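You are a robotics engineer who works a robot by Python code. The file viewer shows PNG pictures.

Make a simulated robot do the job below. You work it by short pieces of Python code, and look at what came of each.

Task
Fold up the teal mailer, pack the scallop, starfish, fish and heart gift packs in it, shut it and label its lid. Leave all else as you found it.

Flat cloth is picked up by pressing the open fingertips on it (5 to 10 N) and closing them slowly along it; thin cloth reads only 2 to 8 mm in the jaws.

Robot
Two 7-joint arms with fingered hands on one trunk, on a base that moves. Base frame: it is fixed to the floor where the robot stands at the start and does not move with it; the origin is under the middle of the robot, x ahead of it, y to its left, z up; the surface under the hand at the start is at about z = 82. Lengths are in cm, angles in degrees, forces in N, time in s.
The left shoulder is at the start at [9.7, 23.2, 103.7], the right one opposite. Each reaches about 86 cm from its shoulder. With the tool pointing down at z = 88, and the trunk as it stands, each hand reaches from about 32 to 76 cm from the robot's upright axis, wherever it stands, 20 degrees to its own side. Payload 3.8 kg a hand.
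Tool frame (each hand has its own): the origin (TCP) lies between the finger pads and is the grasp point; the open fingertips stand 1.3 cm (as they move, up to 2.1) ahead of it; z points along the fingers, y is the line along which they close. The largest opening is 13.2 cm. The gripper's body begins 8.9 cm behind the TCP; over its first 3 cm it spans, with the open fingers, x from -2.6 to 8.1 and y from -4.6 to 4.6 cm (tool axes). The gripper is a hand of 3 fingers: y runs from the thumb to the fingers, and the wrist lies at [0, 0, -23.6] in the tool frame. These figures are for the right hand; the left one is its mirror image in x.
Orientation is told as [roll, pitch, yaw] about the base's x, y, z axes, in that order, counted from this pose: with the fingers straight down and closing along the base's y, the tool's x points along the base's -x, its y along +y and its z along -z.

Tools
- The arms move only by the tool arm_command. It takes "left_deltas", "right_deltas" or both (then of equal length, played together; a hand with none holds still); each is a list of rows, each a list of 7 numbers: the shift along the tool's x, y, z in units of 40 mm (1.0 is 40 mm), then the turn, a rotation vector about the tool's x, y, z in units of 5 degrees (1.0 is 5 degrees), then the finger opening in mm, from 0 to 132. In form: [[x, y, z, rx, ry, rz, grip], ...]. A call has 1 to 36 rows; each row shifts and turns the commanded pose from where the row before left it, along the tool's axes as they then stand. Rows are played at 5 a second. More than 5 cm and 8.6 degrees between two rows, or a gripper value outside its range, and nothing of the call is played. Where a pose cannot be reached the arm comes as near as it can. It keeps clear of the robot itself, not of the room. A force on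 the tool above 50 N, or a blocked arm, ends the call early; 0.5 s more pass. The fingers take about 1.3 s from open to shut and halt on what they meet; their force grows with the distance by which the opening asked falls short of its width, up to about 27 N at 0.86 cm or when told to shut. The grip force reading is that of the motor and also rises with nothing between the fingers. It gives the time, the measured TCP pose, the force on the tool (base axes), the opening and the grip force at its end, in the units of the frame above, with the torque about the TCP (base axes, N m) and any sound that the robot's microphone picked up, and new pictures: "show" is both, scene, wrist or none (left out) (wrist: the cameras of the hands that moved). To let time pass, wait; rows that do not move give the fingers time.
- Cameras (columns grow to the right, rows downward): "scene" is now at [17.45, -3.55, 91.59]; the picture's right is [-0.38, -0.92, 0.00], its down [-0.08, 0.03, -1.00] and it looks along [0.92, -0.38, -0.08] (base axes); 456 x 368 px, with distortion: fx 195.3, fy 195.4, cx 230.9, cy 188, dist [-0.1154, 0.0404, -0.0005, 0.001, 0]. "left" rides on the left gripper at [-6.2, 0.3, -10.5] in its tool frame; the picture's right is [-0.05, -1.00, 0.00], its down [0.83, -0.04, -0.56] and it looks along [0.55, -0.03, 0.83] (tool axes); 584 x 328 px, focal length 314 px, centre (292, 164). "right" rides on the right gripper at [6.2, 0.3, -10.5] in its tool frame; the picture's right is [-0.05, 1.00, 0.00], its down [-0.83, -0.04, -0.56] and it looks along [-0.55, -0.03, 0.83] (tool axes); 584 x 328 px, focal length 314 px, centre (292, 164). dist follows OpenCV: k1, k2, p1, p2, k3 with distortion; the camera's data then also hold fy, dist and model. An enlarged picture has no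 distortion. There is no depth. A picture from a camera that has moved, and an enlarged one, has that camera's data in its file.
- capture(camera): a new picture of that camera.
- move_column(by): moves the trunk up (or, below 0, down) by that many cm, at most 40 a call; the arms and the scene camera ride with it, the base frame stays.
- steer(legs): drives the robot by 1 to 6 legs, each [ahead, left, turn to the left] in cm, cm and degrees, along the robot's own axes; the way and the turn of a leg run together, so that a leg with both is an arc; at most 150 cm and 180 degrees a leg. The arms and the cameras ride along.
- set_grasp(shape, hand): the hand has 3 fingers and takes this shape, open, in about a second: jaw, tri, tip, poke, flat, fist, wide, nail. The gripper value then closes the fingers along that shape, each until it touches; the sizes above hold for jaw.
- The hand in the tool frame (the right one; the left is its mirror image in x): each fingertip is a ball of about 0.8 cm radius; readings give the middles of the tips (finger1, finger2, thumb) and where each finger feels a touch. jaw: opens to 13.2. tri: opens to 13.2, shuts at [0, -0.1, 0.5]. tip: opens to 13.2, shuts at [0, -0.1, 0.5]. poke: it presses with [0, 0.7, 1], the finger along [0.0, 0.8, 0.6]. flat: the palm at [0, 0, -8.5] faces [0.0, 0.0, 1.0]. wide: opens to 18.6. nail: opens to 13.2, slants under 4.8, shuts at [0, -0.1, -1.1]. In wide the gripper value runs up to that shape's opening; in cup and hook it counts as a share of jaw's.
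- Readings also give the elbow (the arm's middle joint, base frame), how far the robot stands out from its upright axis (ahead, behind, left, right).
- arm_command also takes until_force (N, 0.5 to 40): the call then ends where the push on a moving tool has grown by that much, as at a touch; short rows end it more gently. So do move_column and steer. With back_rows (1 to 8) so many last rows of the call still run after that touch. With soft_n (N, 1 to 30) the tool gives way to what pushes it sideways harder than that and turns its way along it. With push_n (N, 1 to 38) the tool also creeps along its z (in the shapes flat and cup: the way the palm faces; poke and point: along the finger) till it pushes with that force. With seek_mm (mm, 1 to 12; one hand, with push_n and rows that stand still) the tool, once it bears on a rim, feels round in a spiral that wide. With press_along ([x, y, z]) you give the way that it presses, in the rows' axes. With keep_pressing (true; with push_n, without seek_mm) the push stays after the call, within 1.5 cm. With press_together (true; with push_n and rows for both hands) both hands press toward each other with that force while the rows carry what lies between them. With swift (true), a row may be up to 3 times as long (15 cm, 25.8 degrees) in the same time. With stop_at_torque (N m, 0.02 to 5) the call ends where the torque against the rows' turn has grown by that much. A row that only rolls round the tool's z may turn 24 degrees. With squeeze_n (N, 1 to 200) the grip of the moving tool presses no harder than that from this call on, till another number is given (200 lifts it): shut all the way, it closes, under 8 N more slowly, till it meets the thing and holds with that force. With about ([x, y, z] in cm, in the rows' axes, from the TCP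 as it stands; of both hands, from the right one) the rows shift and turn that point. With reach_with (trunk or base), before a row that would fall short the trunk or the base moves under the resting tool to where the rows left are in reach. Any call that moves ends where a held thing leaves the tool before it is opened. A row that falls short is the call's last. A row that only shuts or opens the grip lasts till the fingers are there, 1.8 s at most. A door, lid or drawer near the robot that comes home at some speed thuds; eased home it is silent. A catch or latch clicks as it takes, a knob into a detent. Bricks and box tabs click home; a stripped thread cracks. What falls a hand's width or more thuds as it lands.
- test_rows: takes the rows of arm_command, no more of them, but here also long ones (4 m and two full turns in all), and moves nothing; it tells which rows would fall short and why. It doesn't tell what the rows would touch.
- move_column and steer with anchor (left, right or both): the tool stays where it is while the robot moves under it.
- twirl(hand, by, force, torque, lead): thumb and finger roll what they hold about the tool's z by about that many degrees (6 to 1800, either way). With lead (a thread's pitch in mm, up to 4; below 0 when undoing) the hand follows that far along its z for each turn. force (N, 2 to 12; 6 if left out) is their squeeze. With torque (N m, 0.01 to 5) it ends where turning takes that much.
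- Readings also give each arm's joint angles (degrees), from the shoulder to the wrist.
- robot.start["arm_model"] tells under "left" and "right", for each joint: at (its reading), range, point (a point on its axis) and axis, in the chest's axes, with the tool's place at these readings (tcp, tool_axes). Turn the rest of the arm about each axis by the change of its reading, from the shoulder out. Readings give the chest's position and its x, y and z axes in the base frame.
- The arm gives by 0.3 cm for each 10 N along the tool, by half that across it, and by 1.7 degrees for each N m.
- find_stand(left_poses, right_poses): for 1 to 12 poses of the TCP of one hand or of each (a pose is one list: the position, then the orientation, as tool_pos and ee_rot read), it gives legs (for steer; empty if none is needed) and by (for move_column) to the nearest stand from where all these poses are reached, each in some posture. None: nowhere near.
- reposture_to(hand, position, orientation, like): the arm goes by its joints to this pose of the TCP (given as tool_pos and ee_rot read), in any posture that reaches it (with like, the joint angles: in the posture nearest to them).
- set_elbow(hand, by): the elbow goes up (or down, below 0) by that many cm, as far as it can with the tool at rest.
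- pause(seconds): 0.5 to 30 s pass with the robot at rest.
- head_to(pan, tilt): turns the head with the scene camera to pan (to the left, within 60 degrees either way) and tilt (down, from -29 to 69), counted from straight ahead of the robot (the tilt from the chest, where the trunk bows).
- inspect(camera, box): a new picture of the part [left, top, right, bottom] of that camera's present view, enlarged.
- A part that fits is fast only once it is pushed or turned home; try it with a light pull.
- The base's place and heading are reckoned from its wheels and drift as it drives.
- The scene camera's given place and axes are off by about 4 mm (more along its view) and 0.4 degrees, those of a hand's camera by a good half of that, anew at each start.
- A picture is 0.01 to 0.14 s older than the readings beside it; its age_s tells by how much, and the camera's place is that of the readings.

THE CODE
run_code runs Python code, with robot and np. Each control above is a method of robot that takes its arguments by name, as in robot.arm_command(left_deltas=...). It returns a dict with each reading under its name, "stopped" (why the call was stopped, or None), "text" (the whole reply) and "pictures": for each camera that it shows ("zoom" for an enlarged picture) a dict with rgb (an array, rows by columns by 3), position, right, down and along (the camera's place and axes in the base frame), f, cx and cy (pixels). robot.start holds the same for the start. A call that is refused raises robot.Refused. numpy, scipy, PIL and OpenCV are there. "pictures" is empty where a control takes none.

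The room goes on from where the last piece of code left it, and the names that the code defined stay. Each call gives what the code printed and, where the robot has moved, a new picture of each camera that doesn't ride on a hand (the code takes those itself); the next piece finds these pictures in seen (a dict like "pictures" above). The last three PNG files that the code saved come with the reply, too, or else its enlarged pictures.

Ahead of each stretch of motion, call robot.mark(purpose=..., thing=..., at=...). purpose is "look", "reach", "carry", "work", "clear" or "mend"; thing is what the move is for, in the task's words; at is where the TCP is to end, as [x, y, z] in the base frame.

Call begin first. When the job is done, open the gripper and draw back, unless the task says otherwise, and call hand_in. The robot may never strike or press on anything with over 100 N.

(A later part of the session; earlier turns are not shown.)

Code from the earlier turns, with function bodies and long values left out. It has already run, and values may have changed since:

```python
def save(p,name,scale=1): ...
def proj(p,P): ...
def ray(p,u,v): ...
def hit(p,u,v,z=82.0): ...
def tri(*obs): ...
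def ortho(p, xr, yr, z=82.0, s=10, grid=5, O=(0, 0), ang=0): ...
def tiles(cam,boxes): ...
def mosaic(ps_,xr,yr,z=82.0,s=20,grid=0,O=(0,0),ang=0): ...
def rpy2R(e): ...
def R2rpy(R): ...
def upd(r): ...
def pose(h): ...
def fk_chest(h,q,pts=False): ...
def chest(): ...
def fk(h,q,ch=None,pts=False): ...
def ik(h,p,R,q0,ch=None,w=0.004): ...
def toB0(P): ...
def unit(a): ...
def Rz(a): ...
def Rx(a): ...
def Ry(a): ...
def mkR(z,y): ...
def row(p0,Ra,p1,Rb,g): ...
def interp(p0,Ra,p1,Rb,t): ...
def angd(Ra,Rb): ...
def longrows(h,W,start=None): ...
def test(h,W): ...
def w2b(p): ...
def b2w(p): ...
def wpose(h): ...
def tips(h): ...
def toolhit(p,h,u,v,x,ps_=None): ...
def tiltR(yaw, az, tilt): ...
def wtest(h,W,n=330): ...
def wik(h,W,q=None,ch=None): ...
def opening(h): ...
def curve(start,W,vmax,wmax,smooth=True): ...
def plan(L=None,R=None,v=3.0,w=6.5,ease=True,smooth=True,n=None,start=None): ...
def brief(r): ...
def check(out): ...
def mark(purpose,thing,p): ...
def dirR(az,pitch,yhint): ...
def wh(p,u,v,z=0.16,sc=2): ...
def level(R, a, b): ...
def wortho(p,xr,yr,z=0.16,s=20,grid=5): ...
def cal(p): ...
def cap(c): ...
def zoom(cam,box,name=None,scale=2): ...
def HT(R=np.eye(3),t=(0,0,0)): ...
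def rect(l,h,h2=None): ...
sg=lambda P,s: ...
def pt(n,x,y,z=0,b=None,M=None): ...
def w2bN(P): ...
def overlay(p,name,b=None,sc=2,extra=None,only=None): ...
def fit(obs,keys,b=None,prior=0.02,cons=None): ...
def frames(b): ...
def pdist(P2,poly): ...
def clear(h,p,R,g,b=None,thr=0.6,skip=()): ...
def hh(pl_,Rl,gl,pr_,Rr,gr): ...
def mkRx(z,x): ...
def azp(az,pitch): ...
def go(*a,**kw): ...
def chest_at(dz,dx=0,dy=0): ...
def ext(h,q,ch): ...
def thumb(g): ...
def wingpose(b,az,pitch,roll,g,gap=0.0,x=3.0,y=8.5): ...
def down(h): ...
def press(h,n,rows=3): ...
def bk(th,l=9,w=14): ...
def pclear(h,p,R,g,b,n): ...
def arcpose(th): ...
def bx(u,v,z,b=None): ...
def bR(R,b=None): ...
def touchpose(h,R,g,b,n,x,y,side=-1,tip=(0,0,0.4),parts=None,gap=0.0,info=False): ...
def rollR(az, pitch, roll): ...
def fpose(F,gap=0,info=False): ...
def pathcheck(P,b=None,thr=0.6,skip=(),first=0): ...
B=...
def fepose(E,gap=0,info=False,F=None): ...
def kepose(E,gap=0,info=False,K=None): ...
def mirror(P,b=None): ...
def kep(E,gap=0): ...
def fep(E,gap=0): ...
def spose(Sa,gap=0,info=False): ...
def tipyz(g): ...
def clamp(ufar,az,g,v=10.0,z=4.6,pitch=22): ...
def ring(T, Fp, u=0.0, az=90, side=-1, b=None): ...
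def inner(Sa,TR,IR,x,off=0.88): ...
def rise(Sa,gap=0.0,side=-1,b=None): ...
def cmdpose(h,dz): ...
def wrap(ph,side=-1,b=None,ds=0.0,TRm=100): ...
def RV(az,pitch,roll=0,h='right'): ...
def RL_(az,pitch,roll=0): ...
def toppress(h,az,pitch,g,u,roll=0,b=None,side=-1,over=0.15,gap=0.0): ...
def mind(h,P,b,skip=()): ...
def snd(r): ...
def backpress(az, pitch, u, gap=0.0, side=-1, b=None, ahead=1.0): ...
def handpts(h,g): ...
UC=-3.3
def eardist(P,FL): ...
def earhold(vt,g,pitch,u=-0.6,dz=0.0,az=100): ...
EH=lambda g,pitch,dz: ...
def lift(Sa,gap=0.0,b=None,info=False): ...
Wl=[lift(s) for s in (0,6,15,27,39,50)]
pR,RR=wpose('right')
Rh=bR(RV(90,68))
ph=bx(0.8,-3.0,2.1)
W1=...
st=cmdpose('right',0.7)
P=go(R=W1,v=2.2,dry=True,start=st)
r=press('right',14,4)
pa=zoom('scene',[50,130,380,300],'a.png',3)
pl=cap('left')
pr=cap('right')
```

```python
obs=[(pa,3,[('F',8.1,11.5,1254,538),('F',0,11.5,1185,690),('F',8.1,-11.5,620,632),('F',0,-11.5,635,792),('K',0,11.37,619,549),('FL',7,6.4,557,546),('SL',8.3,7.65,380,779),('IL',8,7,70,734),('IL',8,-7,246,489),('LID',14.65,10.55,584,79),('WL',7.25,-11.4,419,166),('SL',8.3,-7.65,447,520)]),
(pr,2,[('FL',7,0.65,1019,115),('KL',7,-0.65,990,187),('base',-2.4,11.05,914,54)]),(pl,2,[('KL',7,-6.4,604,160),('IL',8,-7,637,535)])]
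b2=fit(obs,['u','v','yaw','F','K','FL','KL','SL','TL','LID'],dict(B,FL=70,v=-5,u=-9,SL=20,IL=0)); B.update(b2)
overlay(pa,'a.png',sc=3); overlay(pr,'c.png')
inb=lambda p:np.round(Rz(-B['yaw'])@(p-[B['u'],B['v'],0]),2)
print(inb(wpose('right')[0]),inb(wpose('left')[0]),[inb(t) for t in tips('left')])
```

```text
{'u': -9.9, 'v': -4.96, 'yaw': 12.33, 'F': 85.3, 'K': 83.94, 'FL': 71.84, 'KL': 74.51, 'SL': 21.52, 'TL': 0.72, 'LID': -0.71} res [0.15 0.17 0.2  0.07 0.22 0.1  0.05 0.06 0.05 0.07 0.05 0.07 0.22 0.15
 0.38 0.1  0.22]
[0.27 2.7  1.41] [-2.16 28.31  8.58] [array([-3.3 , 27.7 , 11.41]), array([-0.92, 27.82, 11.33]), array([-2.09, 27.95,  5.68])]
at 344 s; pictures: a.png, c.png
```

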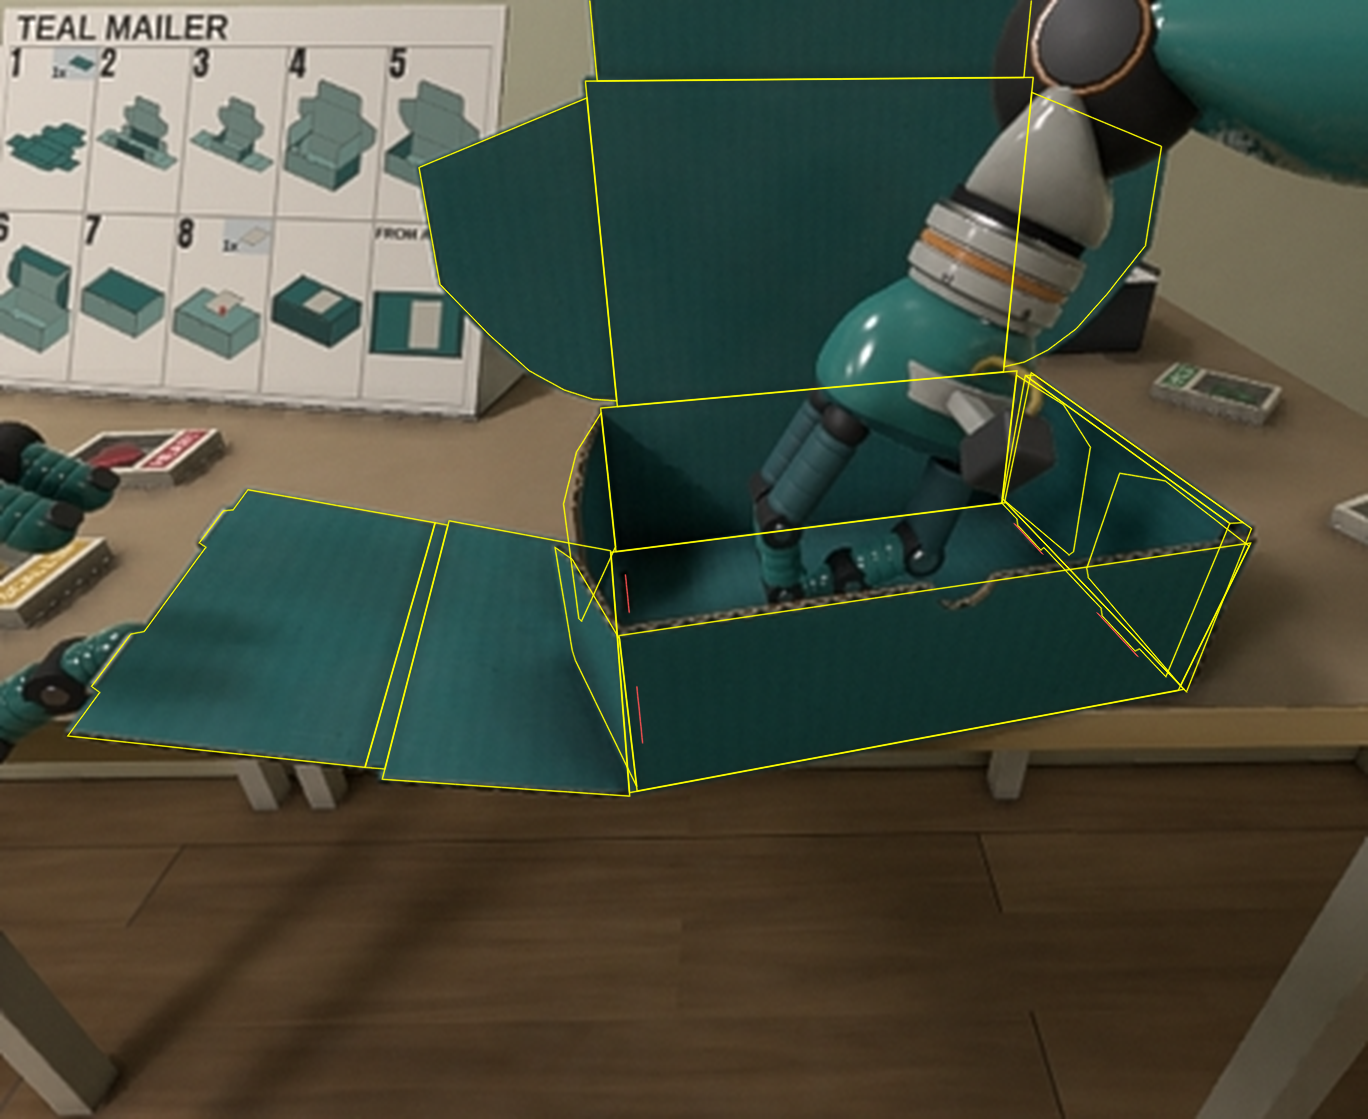

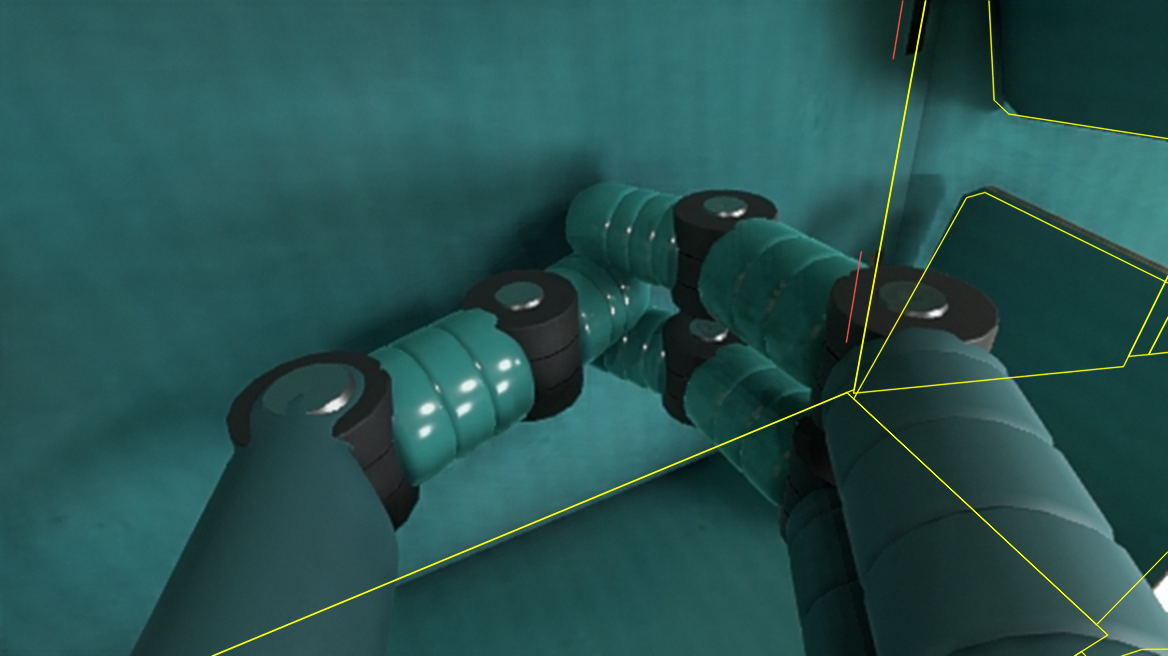

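```python
B.update(FL=73,KL=77,v=-4.88)
pL,RL=wpose('left'); pR,RR=wpose('right')
P0=lift(21.5,0.7); dv=Rz(B['yaw'])@np.array([0,1.,0])
WLl=[(pL+dv*2.0+[0,0,-1.0],RL,3.0),(P0[0]+dv*4.2+[-0.3,0,0.2],P0[1],1.3),(P0[0]+dv*2.0+[0,0,-0.2],P0[1],1.3),P0]
Rh=bR(RV(90,68)); ph=bx(1.0,-3.0,2.0)
WRr=[(pR+[0,-0.3,1.6],RR,0),(ph+[0,0.5,1.2],Rh,0),(ph,Rh,0)]
st=cmdpose('right',0.65)
P=go(L=WLl,R=WRr,v=1.6,dry=True,start=st); pathcheck(P,thr=0.7)
```

```text
rows 9 test: every row is in reach
left 
right 0 [-10.2  -2.3   1.4] base:thT+ -0.2 table:thT -0.1
right 8 [-8.3 -7.6  2. ] base:thT+ 0.4 table:thT 0.6
hands 22.3
at 344 s; pictures: scene
```

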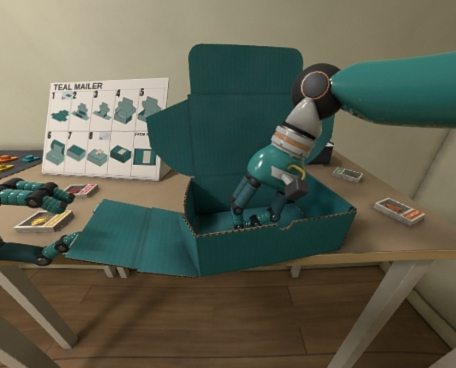

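```python
mark('mend','left side wall of the teal mailer',P0[0])
r=go(L=WLl,R=WRr,v=1.6,start=st,may_stop=True,quiet=True); print(r['stopped'])
r=press('right',14,4)
Wl=[lift(s) for s in (23,28,34)]
mark('work','left side wall of the teal mailer',Wl[-1][0])
r=go(L=Wl,v=1.0,may_stop=True,hold=2); print(snd(r))
pa=zoom('scene',[50,130,380,300]); overlay(pa,'a.png',dict(B,SL=34),sc=3)
```

```text
None
t=348.4 stopped=None
 L p=[-19.02, 20.12, 2.07] z=[0.54, -0.83, 0.13] y=[-0.07, 0.11, 0.99] F=[0.2, -0.1, -0.3] open=1.32 gf=0.1
 R p=[-8.31, -7.7, 1.51] z=[-0.08, 0.36, -0.93] y=[-0.2, 0.91, 0.37] F=[-3.1, -0.1, 15.7] open=0.00 gf=26.7
  left_mean force: [-0.23, 0.31, 0.14]
  right_mean force: [-1.54, 0.43, 6.96]
  right_still pressing with: 14
  right joints allow a turn about the tool's z of: [230.0, -110.0]
t=350.6 stopped=None
 L p=[-18.28, 18.77, 6.3] z=[0.43, -0.9, 0.03] y=[-0.02, 0.03, 1.0] F=[-0.3, 0.8, 0.2] open=1.95 gf=0.0
 R p=[-8.31, -7.71, 1.51] z=[-0.08, 0.36, -0.93] y=[-0.2, 0.91, 0.37] F=[-2.1, -0.5, 11.9] open=0.00 gf=27.2
  left_mean force: [0.1, 0.63, -1.18]
  left_touch: [[-1.55, 2.39, 1.01], None, None]
  right_mean force: [-2.47, 1.02, 13.28]
  right_still pressing with: 14
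  left joints allow a turn about the tool's z of: [270.0, -160.0]
[]
at 351 s; pictures: scene, a.png
```

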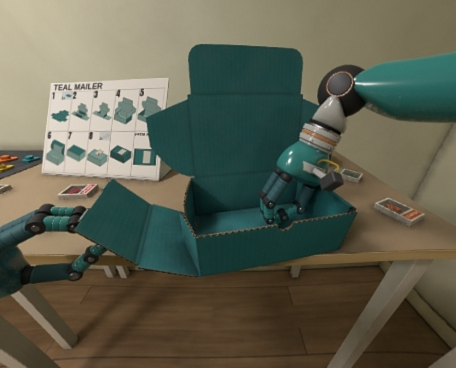

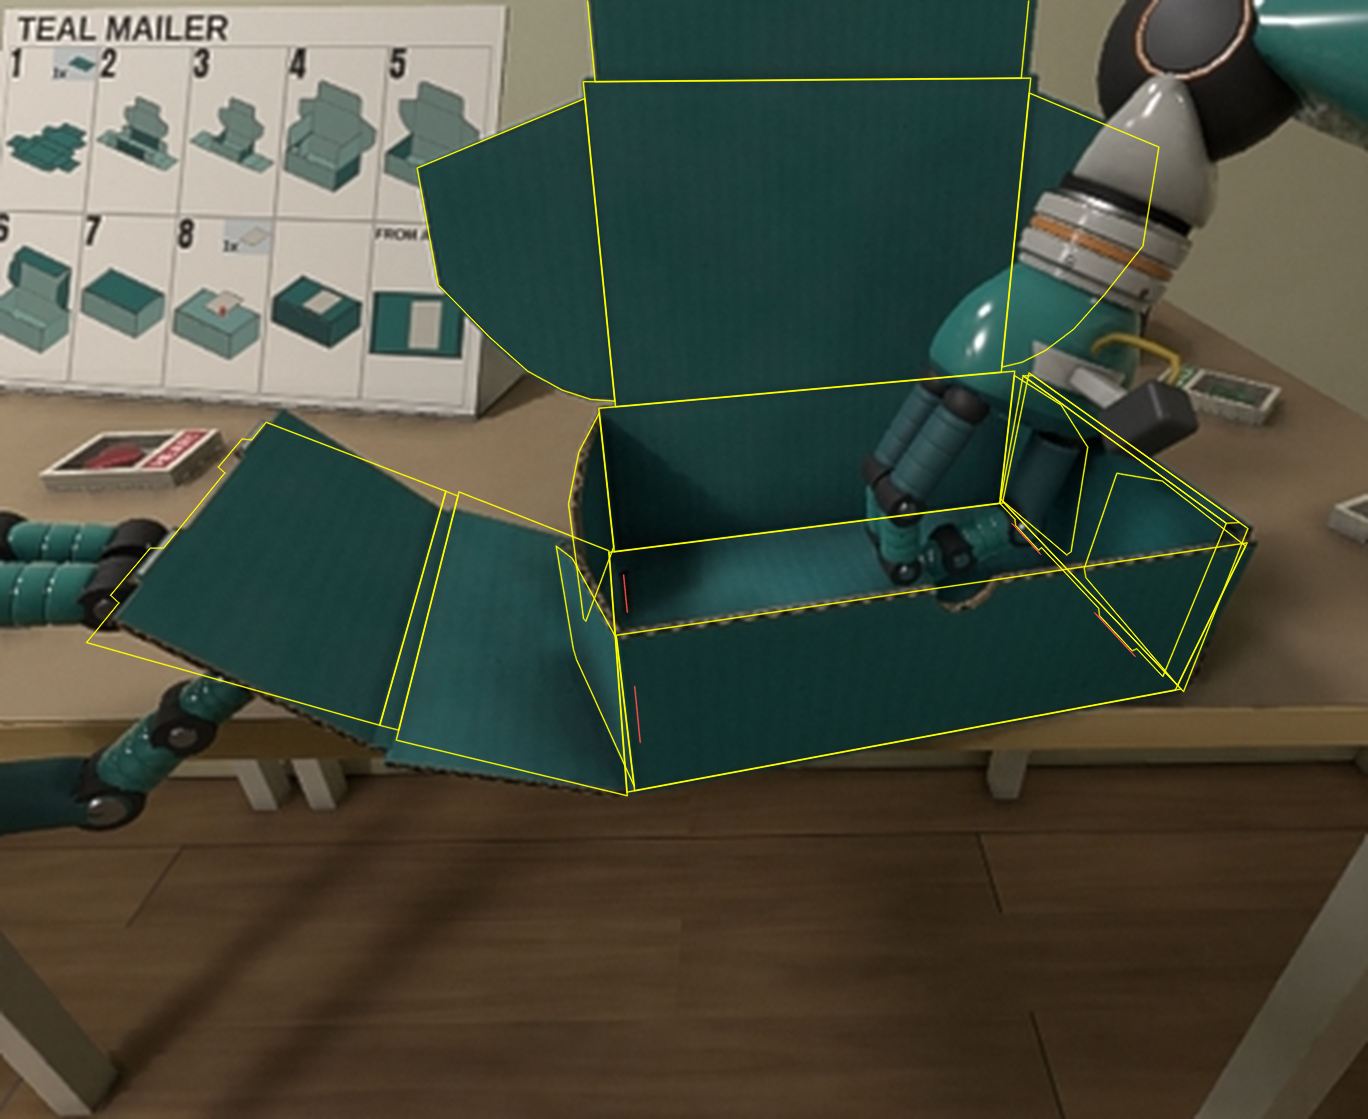

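```python
def thumbat(u,v,z,pitch=28,g=5.0,az=-88):
    R=bR(RV(az,pitch)); y,zz=tipyz(g); return bx(u,v,z)-R@np.array([0,-y,zz]),R,g
B.update(SL=23.5,TL=3,IL=3)
pL,RL=wpose('left'); dv=Rz(B['yaw'])@np.array([0,1.,0])
Wout=[(pL+dv*1.6+[-0.2,0,-2.0],RL,1.6),(pL+dv*5.2+[-0.3,0,-1.0],bR(RV(-80,4)),2.0),thumbat(-3.4,28.5,10.8,16,4,-84),thumbat(-3.4,21,9.0,26),thumbat(-3.4,15.2,5.6)]
Wpush=[thumbat(-3.4,12,5.3),thumbat(-3.6,8.4,5.3)]
P=go(L=Wout,v=2.2,dry=True); pathcheck(P,thr=0.7)
for a in (125,130,135): print(a,clear('left',*Wpush[-1],dict(B,FL=a),1.2),hh(*Wpush[-1],*wpose('right'),0))
```

```text
rows 16 test: every row is in reach
left 
left 0 [-18.5  19.2   5.4] IL:f2d+ -0.9
left 1 [-18.8  20.3   4.3] IL:f1d- 0.2
125 FL:thT- -0.8 (np.float64(6.2), 'f2T', 'f1m')
130 FL:thT- -0.4 (np.float64(6.2), 'f2T', 'f1m')
135 FL:thT- 0.1 (np.float64(6.2), 'f2T', 'f1m')
at 351 s; pictures: scene
```

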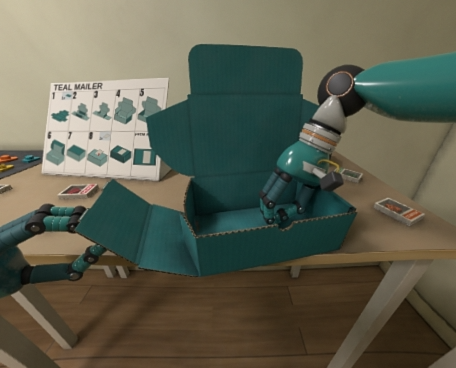

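```python
Wout[2]=thumbat(-3.4,28.5,11.6,16,4,-84); Wout[3]=thumbat(-3.4,21,9.8,27)
mark('mend','front left ear of the teal mailer',Wpush[-1][0])
r=go(L=Wout,v=2.3,may_stop=True,quiet=True); print(r['stopped'])
pa0=zoom('scene',[50,130,380,300]); overlay(pa0,'b.png',sc=3)
if not r['stopped']:
    r=go(L=Wpush,v=1.3,may_stop=True,hold=1); print(snd(r))
pa=zoom('scene',[130,150,330,290]); overlay(pa,'a.png',dict(B,FL=134),sc=3)
```

```text
None
t=356.5 stopped=None
 L p=[-14.82, 1.33, 8.5] z=[0.23, -0.85, -0.47] y=[0.12, -0.46, 0.88] F=[0.7, 0.3, 0.1] open=4.97 gf=0.0
 R p=[-8.3, -7.69, 1.5] z=[-0.08, 0.36, -0.93] y=[-0.2, 0.91, 0.37] F=[-2.9, -0.8, 14.3] open=0.00 gf=26.9
  left_touch: [None, None, [-0.53, -3.79, 1.37]]
  right_still pressing with: 14
  left joints allow a turn about the tool's z of: [320.0, -170.0]
[]
at 356 s; pictures: scene, b.png, a.png
```

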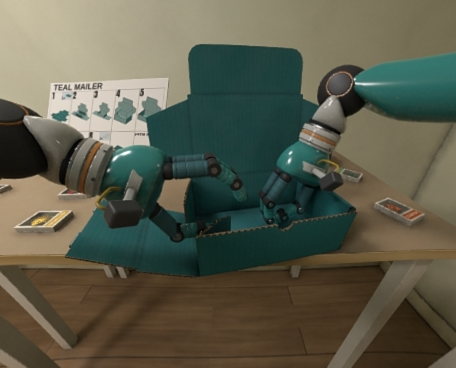

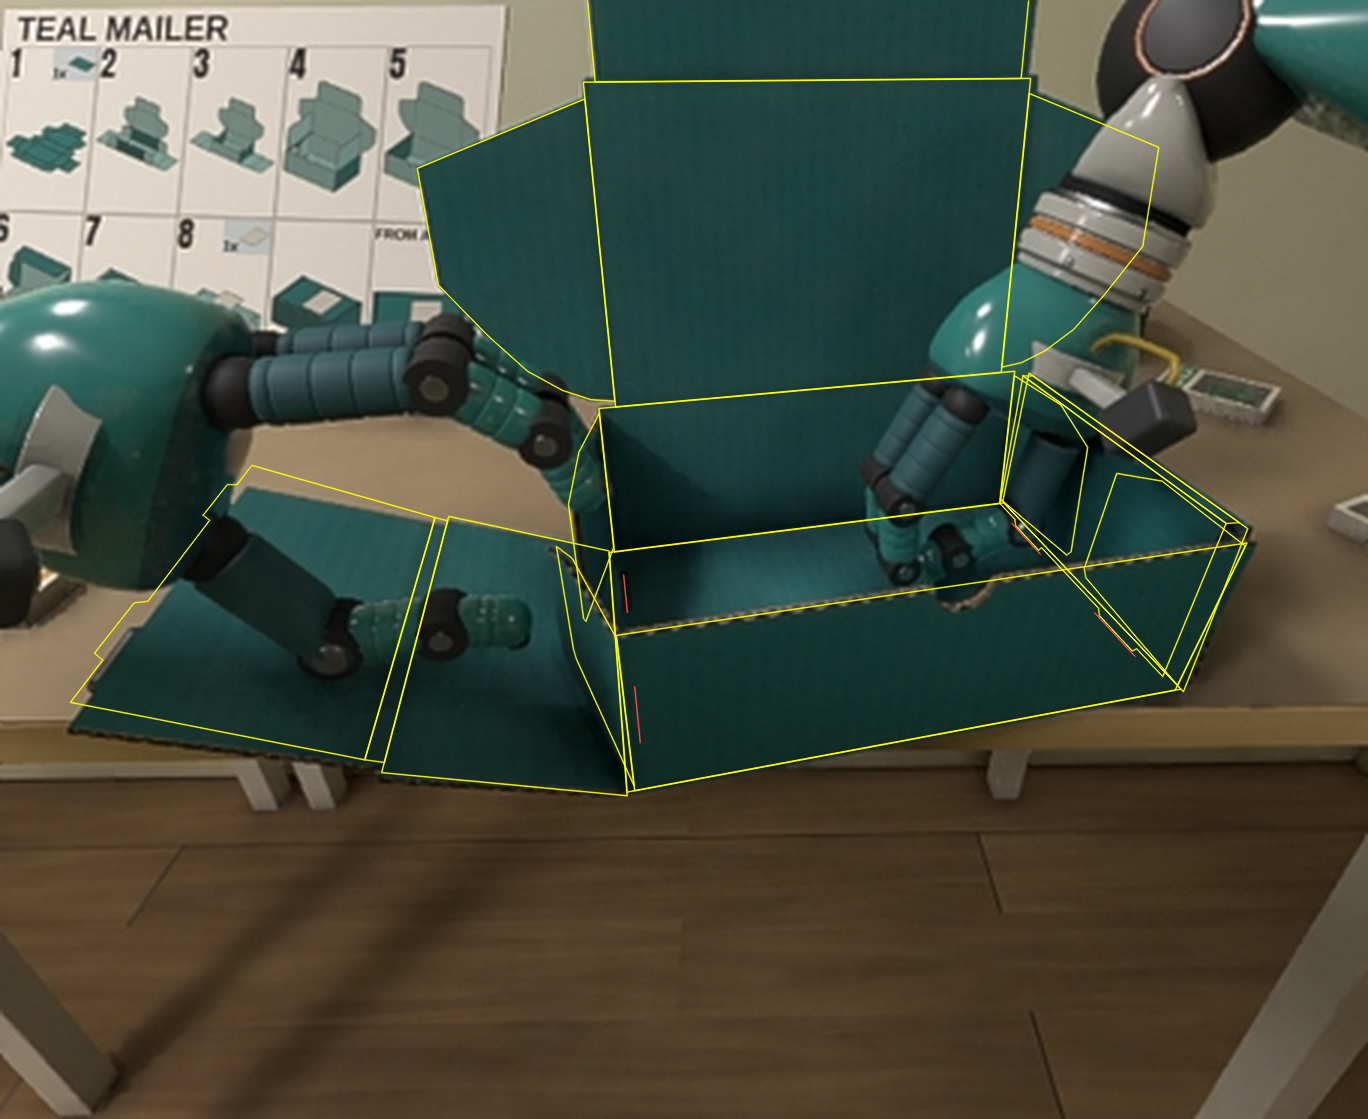

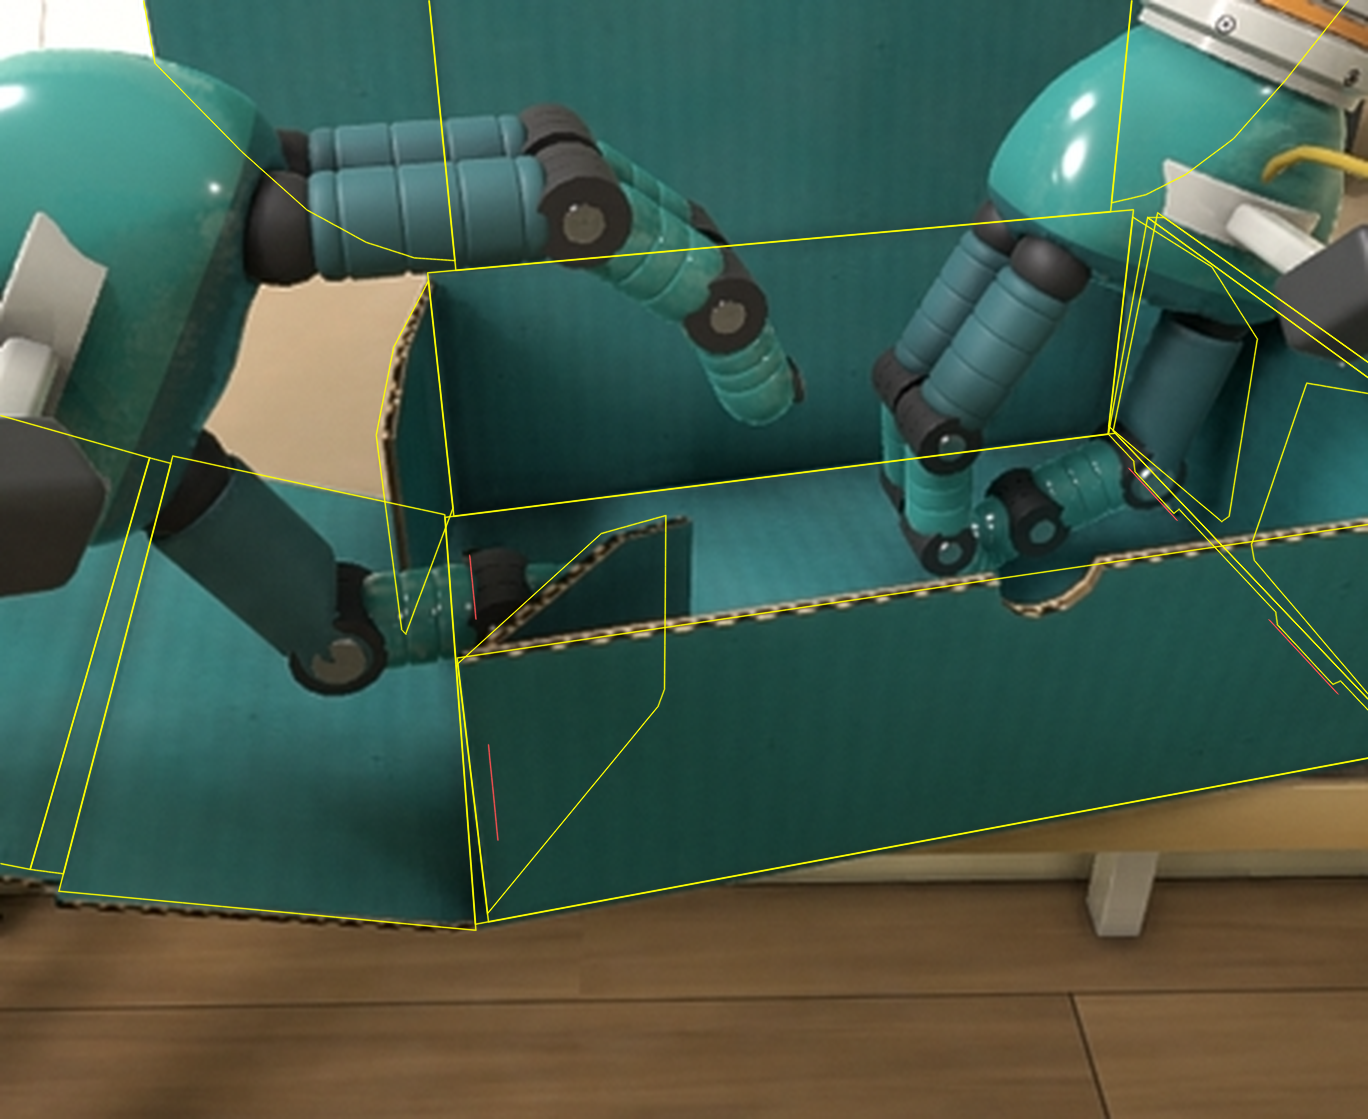

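```python
B.update(SL=22,TL=0.5,IL=0.5)
r=go(L=[thumbat(-4.35,7.5,5.3)],n=2,may_stop=True)
if not r['stopped'] and np.linalg.norm(r['left_ft_force'])<8:
    P0=lift(22,0.7)
    Wback=[thumbat(-3.6,10.5,5.4),thumbat(-3.4,15.2,6.2),thumbat(-3.4,21,9.4,26),thumbat(-3.4,28.8,9.6,14,3.2,-82),(P0[0]+dv*5.0+[-0.3,0,1.6],bR(RV(-74,-2)),1.4),(P0[0]+dv*2.4+[0,0,-0.2],P0[1],1.3),P0]
    P=go(L=Wback,v=2.4,dry=True); 
    if pathcheck(P,dict(B,FL=150),thr=0.45,skip=('FL',))==0:
        mark('reach','left side wall of the teal mailer',P0[0]); r=go(L=Wback,v=2.4,may_stop=True)
pa=zoom('scene',[130,150,330,290]); overlay(pa,'a.png',dict(B,FL=83),sc=3); pr=cap('right'); overlay(pr,'c.png',dict(B,FL=83))
```

```text
t=357.3 stopped=None
 L p=[-15.52, 0.28, 8.56] z=[0.22, -0.86, -0.47] y=[0.11, -0.45, 0.88] F=[0.1, 0.8, 0.5] open=4.93 gf=0.1
 R p=[-8.3, -7.69, 1.5] z=[-0.08, 0.36, -0.93] y=[-0.2, 0.91, 0.37] F=[-3.4, -0.2, 13.9] open=0.00 gf=26.6
  left_touch: [None, None, [-0.59, -3.64, 1.15]]
  right_still pressing with: 14
  left joints allow a turn about the tool's z of: [330.0, -260.0]
rows 18 test: every row is in reach
left 
t=361.4 stopped=None
 L p=[-18.88, 20.27, 2.18] z=[0.54, -0.83, 0.12] y=[-0.07, 0.1, 0.99] F=[0.5, 0.2, -0.5] open=1.42 gf=0.1
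 R p=[-8.29, -7.68, 1.5] z=[-0.07, 0.36, -0.93] y=[-0.21, 0.91, 0.37] F=[-3.2, -0.6, 13.9] open=0.00 gf=26.7
  right_still pressing with: 14
  left joints allow a turn about the tool's z of: [260.0, -170.0]
at 361 s; pictures: scene, a.png, c.png
```

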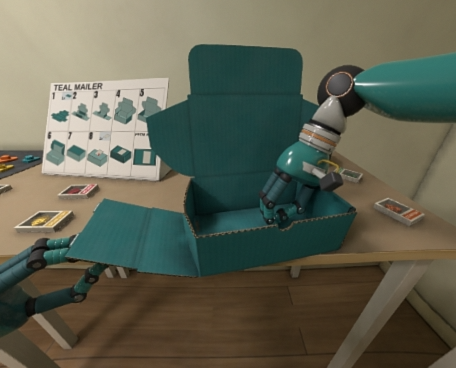

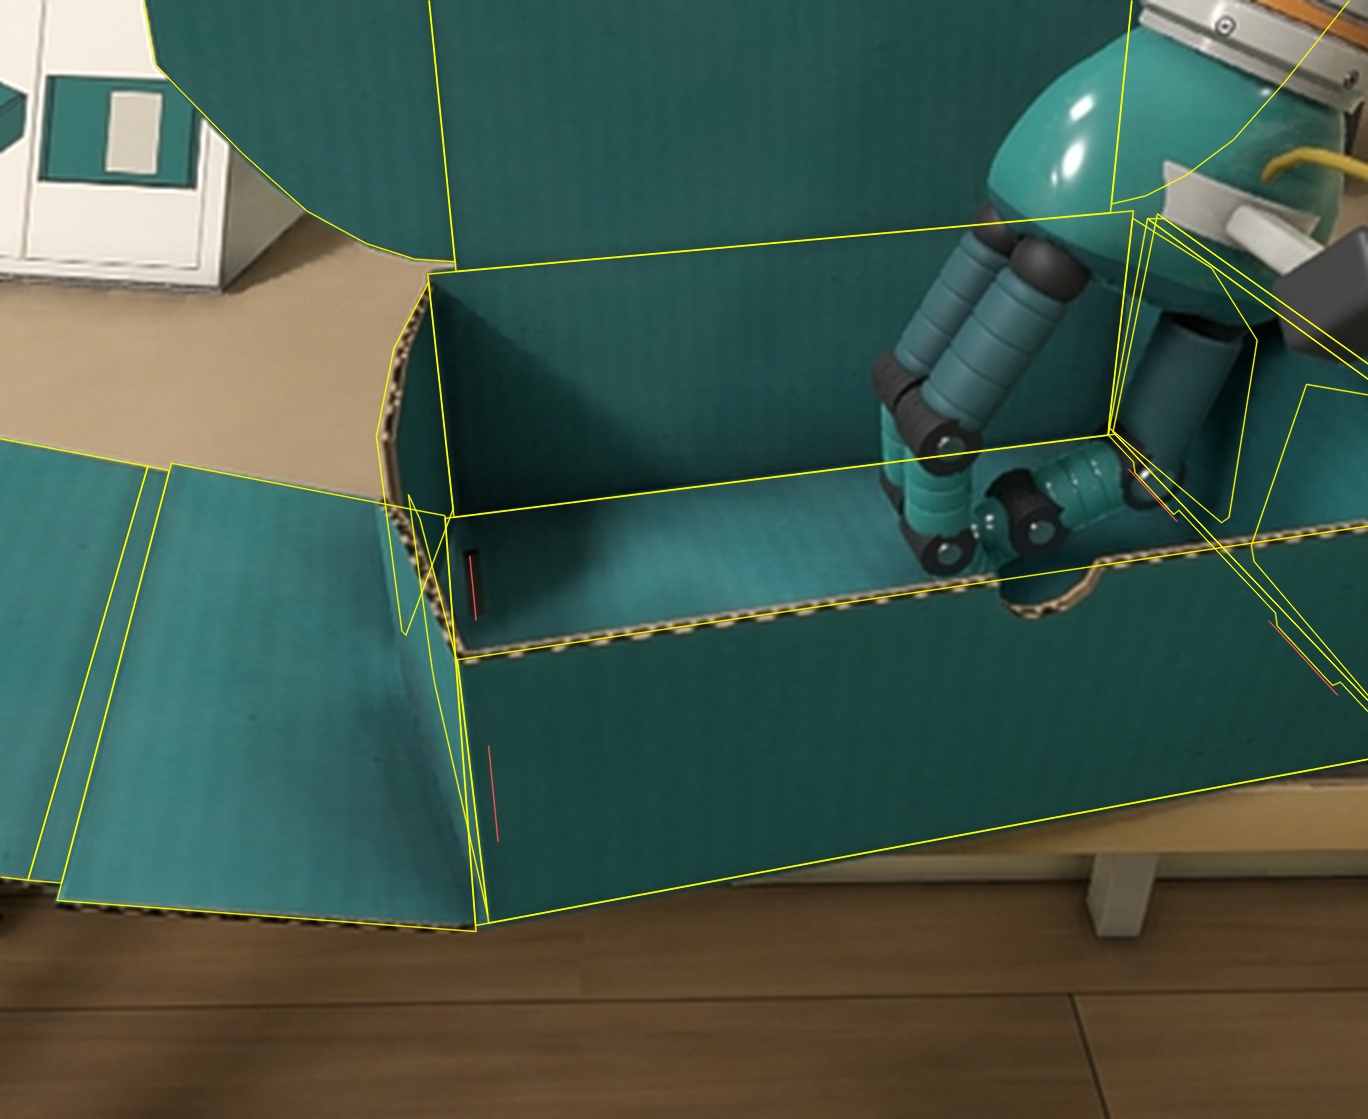

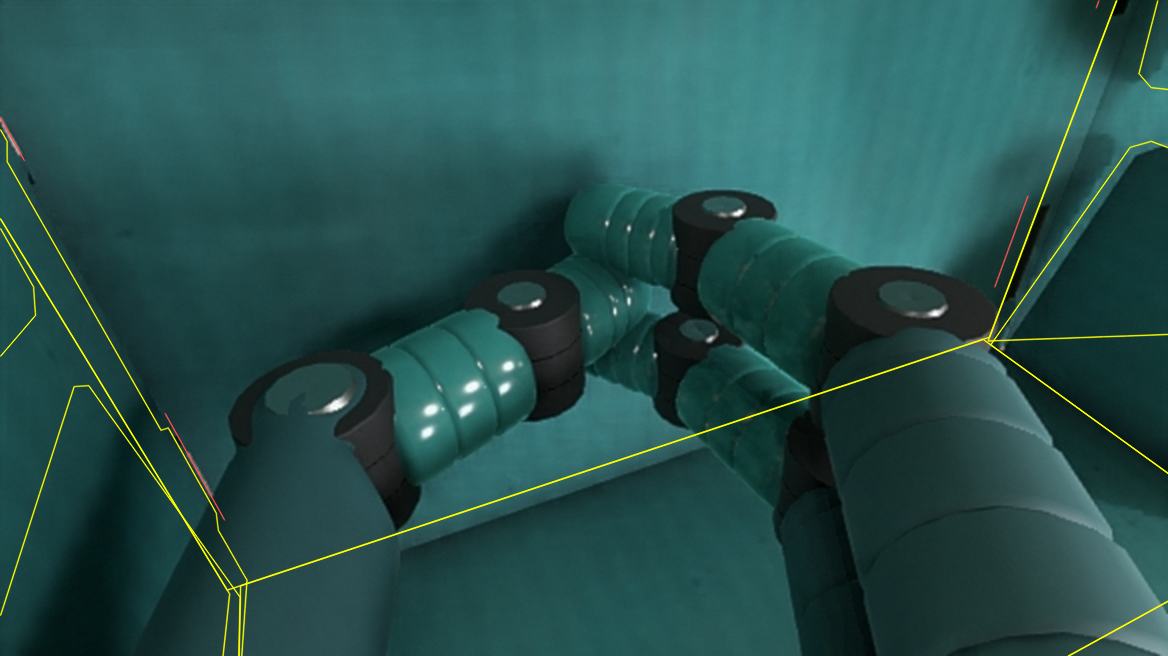

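```python
B.update(FL=80,KL=79)
Wl=[lift(s) for s in (23,30,38,46)]
mark('work','left side wall of the teal mailer',lift(90)[0])
r=go(L=Wl,v=1.4,may_stop=True,hold=2); print(snd(r))
pa=zoom('scene',[50,130,380,300]); overlay(pa,'a.png',dict(B,SL=46),sc=3)
```

```text
t=363.7 stopped=None
 L p=[-17.98, 17.19, 8.46] z=[0.35, -0.94, -0.01] y=[0.0, -0.0, 1.0] F=[-0.0, 1.1, -0.9] open=3.51 gf=0.0
 R p=[-8.29, -7.68, 1.5] z=[-0.07, 0.36, -0.93] y=[-0.21, 0.91, 0.37] F=[-2.3, -0.0, 13.7] open=0.00 gf=27.1
  left_mean force: [0.19, 0.41, -0.4]
  left_touch: [[-1.54, 3.31, 1.08], None, None]
  right_mean force: [-2.8, 0.39, 14.22]
  right_still pressing with: 14
  left joints allow a turn about the tool's z of: [270.0, -160.0]
[]
at 364 s; pictures: scene, a.png
```

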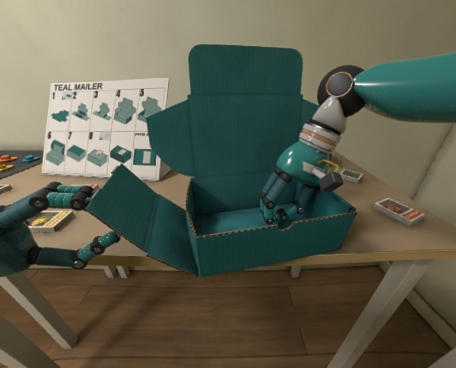

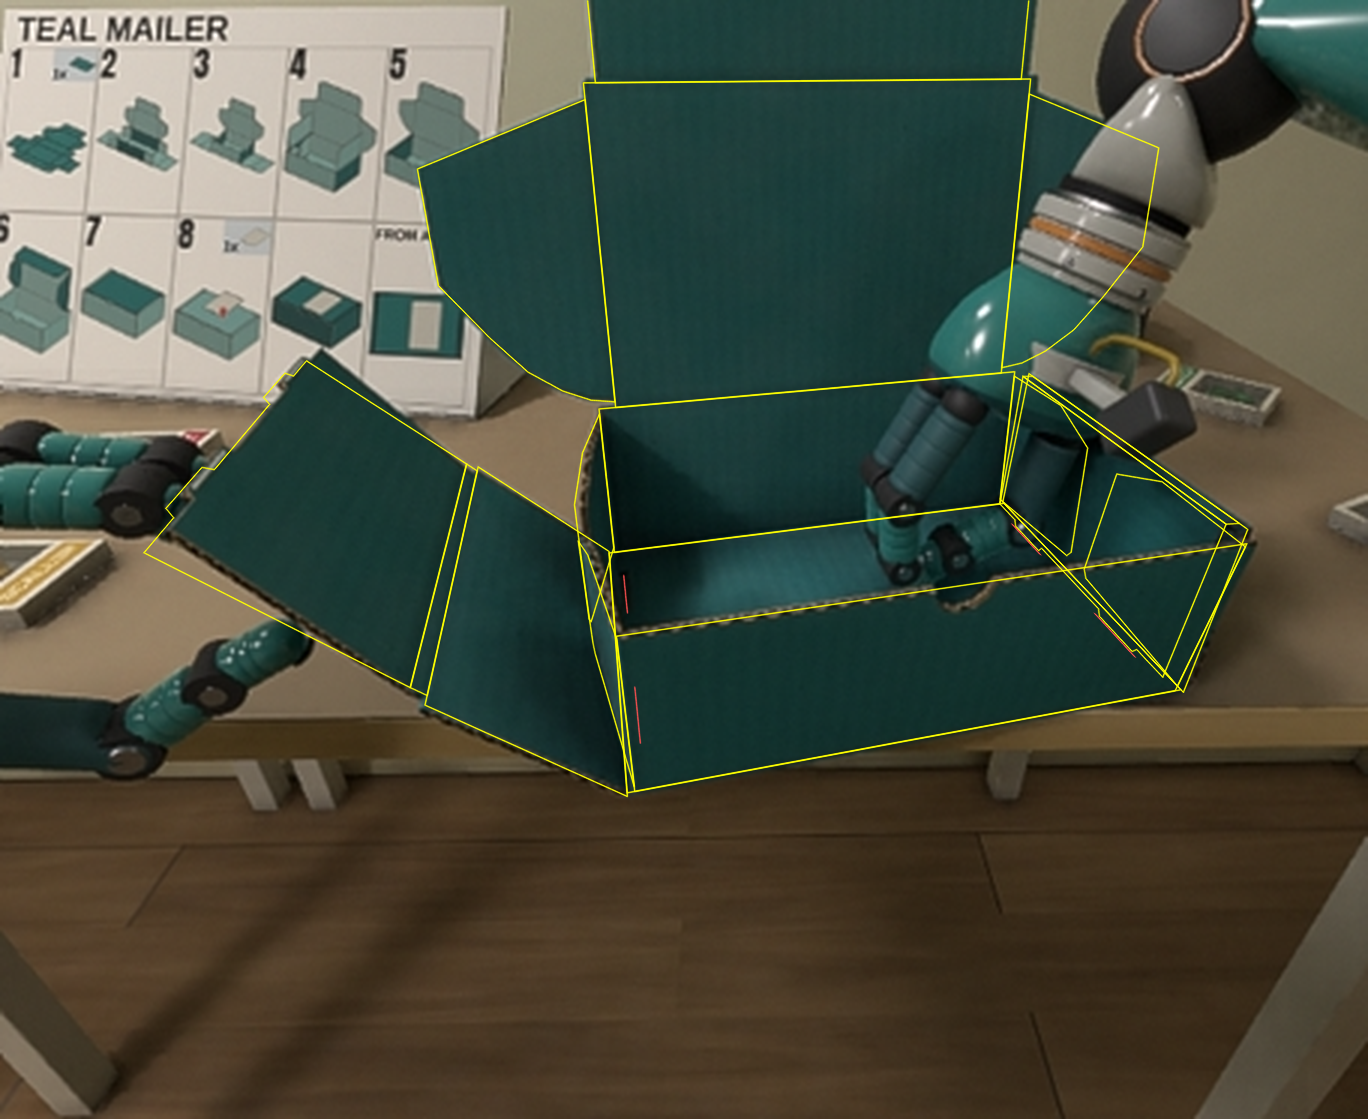

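```python
def wrapL(ph,ds=0.0,u=None,b=None):
    k=[0,15,30,45,60,90,120,150,170,180]
    xi=np.interp(ph,k,[6.5,6.25,6.0,5.75,5.55,5.3,5.1,4.9,4.85,4.85]); zt=np.interp(ph,k,[5.5,5.3,5.1,4.9,4.75,4.5,4.2,3.9,3.7,3.6])
    TR=min(ph*0.55,76); Fp=inner(90,TR,ph-TR,xi)+[ds,0]
    return ring((-0.88-np.interp(ph,[0,45],[0.35,0])+ds,zt),Fp,u=UC if u is None else u,side=1,b=b),dict(SL=90,TL=TR,IL=ph-TR)
B.update(FL=90,KL=90)
pR,RR=wpose('right')
for ph in (0,30,60,90,120,150,170,180):
    P,d=wrapL(ph); print(ph,np.round(P[0],1),round(P[2],1),clear('left',*P,dict(B,**d),1.0,skip=('FL','KL')),hh(*P,pR,RR,0)[0],clear('right',pR,RR,0,dict(B,**d),2.5,skip=('base','table','FR','KR','SR','TR','IR','F','K','LID')))
wik('left',[lift(70),lift(90)]+[wrapL(ph)[0] for ph in (30,60,90,120,150,180)])
Wl=[lift(s) for s in (55,65,75,84)]+[wrapL(ph)[0] for ph in (0,12,25,40,55,68)]
mark('work','inner wall of the left side of the teal mailer',Wl[-1][0])
r=go(L=Wl,v=1.2,w=3.5,may_stop=True,hold=2); print(snd(r))
B.update(wrapL(68)[1]); pa=zoom('scene',[130,120,380,300]); overlay(pa,'a.png',sc=3); pl=cap('left'); overlay(pl,'b.png')
```

```text
0 [-15.9   7.2  10.6] 8.1 SL:thT- 0.4 IL:f1T- 0.0 12.5 
30 [-15.5   5.5  10.1] 8.2 SL:thT- 0.1 IL:f1T- 0.0 11.1 
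60 [-15.3   4.2   9. ] 7.6 SL:thT- 0.0 IL:f1T- 0.0 8.1 
90 [-15.1   3.6   7.6] 6.6 SL:thT- 0.0 IL:f1T- 0.0 5.9 
120 [-15.2   3.7   6.1] 5.0 SL:thT- 0.0 IL:f1T- 0.0 5.7 
150 [-15.3   4.4   4.9] 3.0 SL:thT- 0.0 IL:f2T- 0.0 6.4 
170 [-15.5   5.    4.4] 1.5 SL:thT- 0.0 IL:f2T- 0.0 6.5 
180 [-15.5   5.4   4.2] 0.6 SL:thT- 0.0 IL:f2T- 0.0 6.8 
   [-17.   12.2  10.2] [ 28.  66. -48. 106.  -7.  36.  60.] 0.0 0.0 elbow [-45.  52.  22.]
   [-15.9   7.1  10.5] [ 36.  60. -53. 104. -10.  32.  63.] 0.0 0.0 elbow [-42.  50.  21.]
   [-15.5   5.5  10.1] [ 61.  69. -77. 113. -16.  16.  80.] 0.0 0.0 elbow [-36.  50.  30.]
   [-15.3   4.2   9. ] [  95.   65. -111.  116.  -14.    5.   93.] 0.0 0.0 elbow [-30.  44.  41.]
   [-15.1   3.6   7.6] [ 119.   49. -133.  114.   -8.    3.  104.] 0.0 0.0 elbow [-26.  35.  50.]
   [-15.2   3.7   6.1] [ 130.   32. -143.  109.   -9.    8.  120.] 0.0 0.0 elbow [-26.  24.  54.]
   [-15.3   4.4   4.9] [ 134.   21. -146.  104.  -20.   18.  139.] 0.0 0.0 elbow [-27.  18.  54.]
   [-15.5   5.4   4.2] [ 133.   17. -145.   99.  -30.   28.  151.] 0.0 0.0 elbow [-27.  16.  53.]
t=368.8 stopped=None
 L p=[-15.21, 3.97, 8.49] z=[0.16, -0.74, -0.65] y=[0.14, -0.64, 0.76] F=[-0.1, 2.0, 1.1] open=7.63 gf=0.1
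 R p=[-8.27, -7.68, 1.5] z=[-0.07, 0.36, -0.93] y=[-0.2, 0.91, 0.37] F=[-3.2, 0.6, 13.7] open=0.00 gf=26.6
  left_mean force: [0.28, 1.96, 1.71]
  left_touch: [[-1.18, 4.47, 1.33], [1.19, 4.55, 1.29], [-0.03, -4.24, 0.99]]
  right_mean force: [-2.23, 0.55, 14.55]
  right_still pressing with: 14
  left joints allow a turn about the tool's z of: [330.0, -160.0]
[]
at 369 s; pictures: scene, a.png, b.png
```

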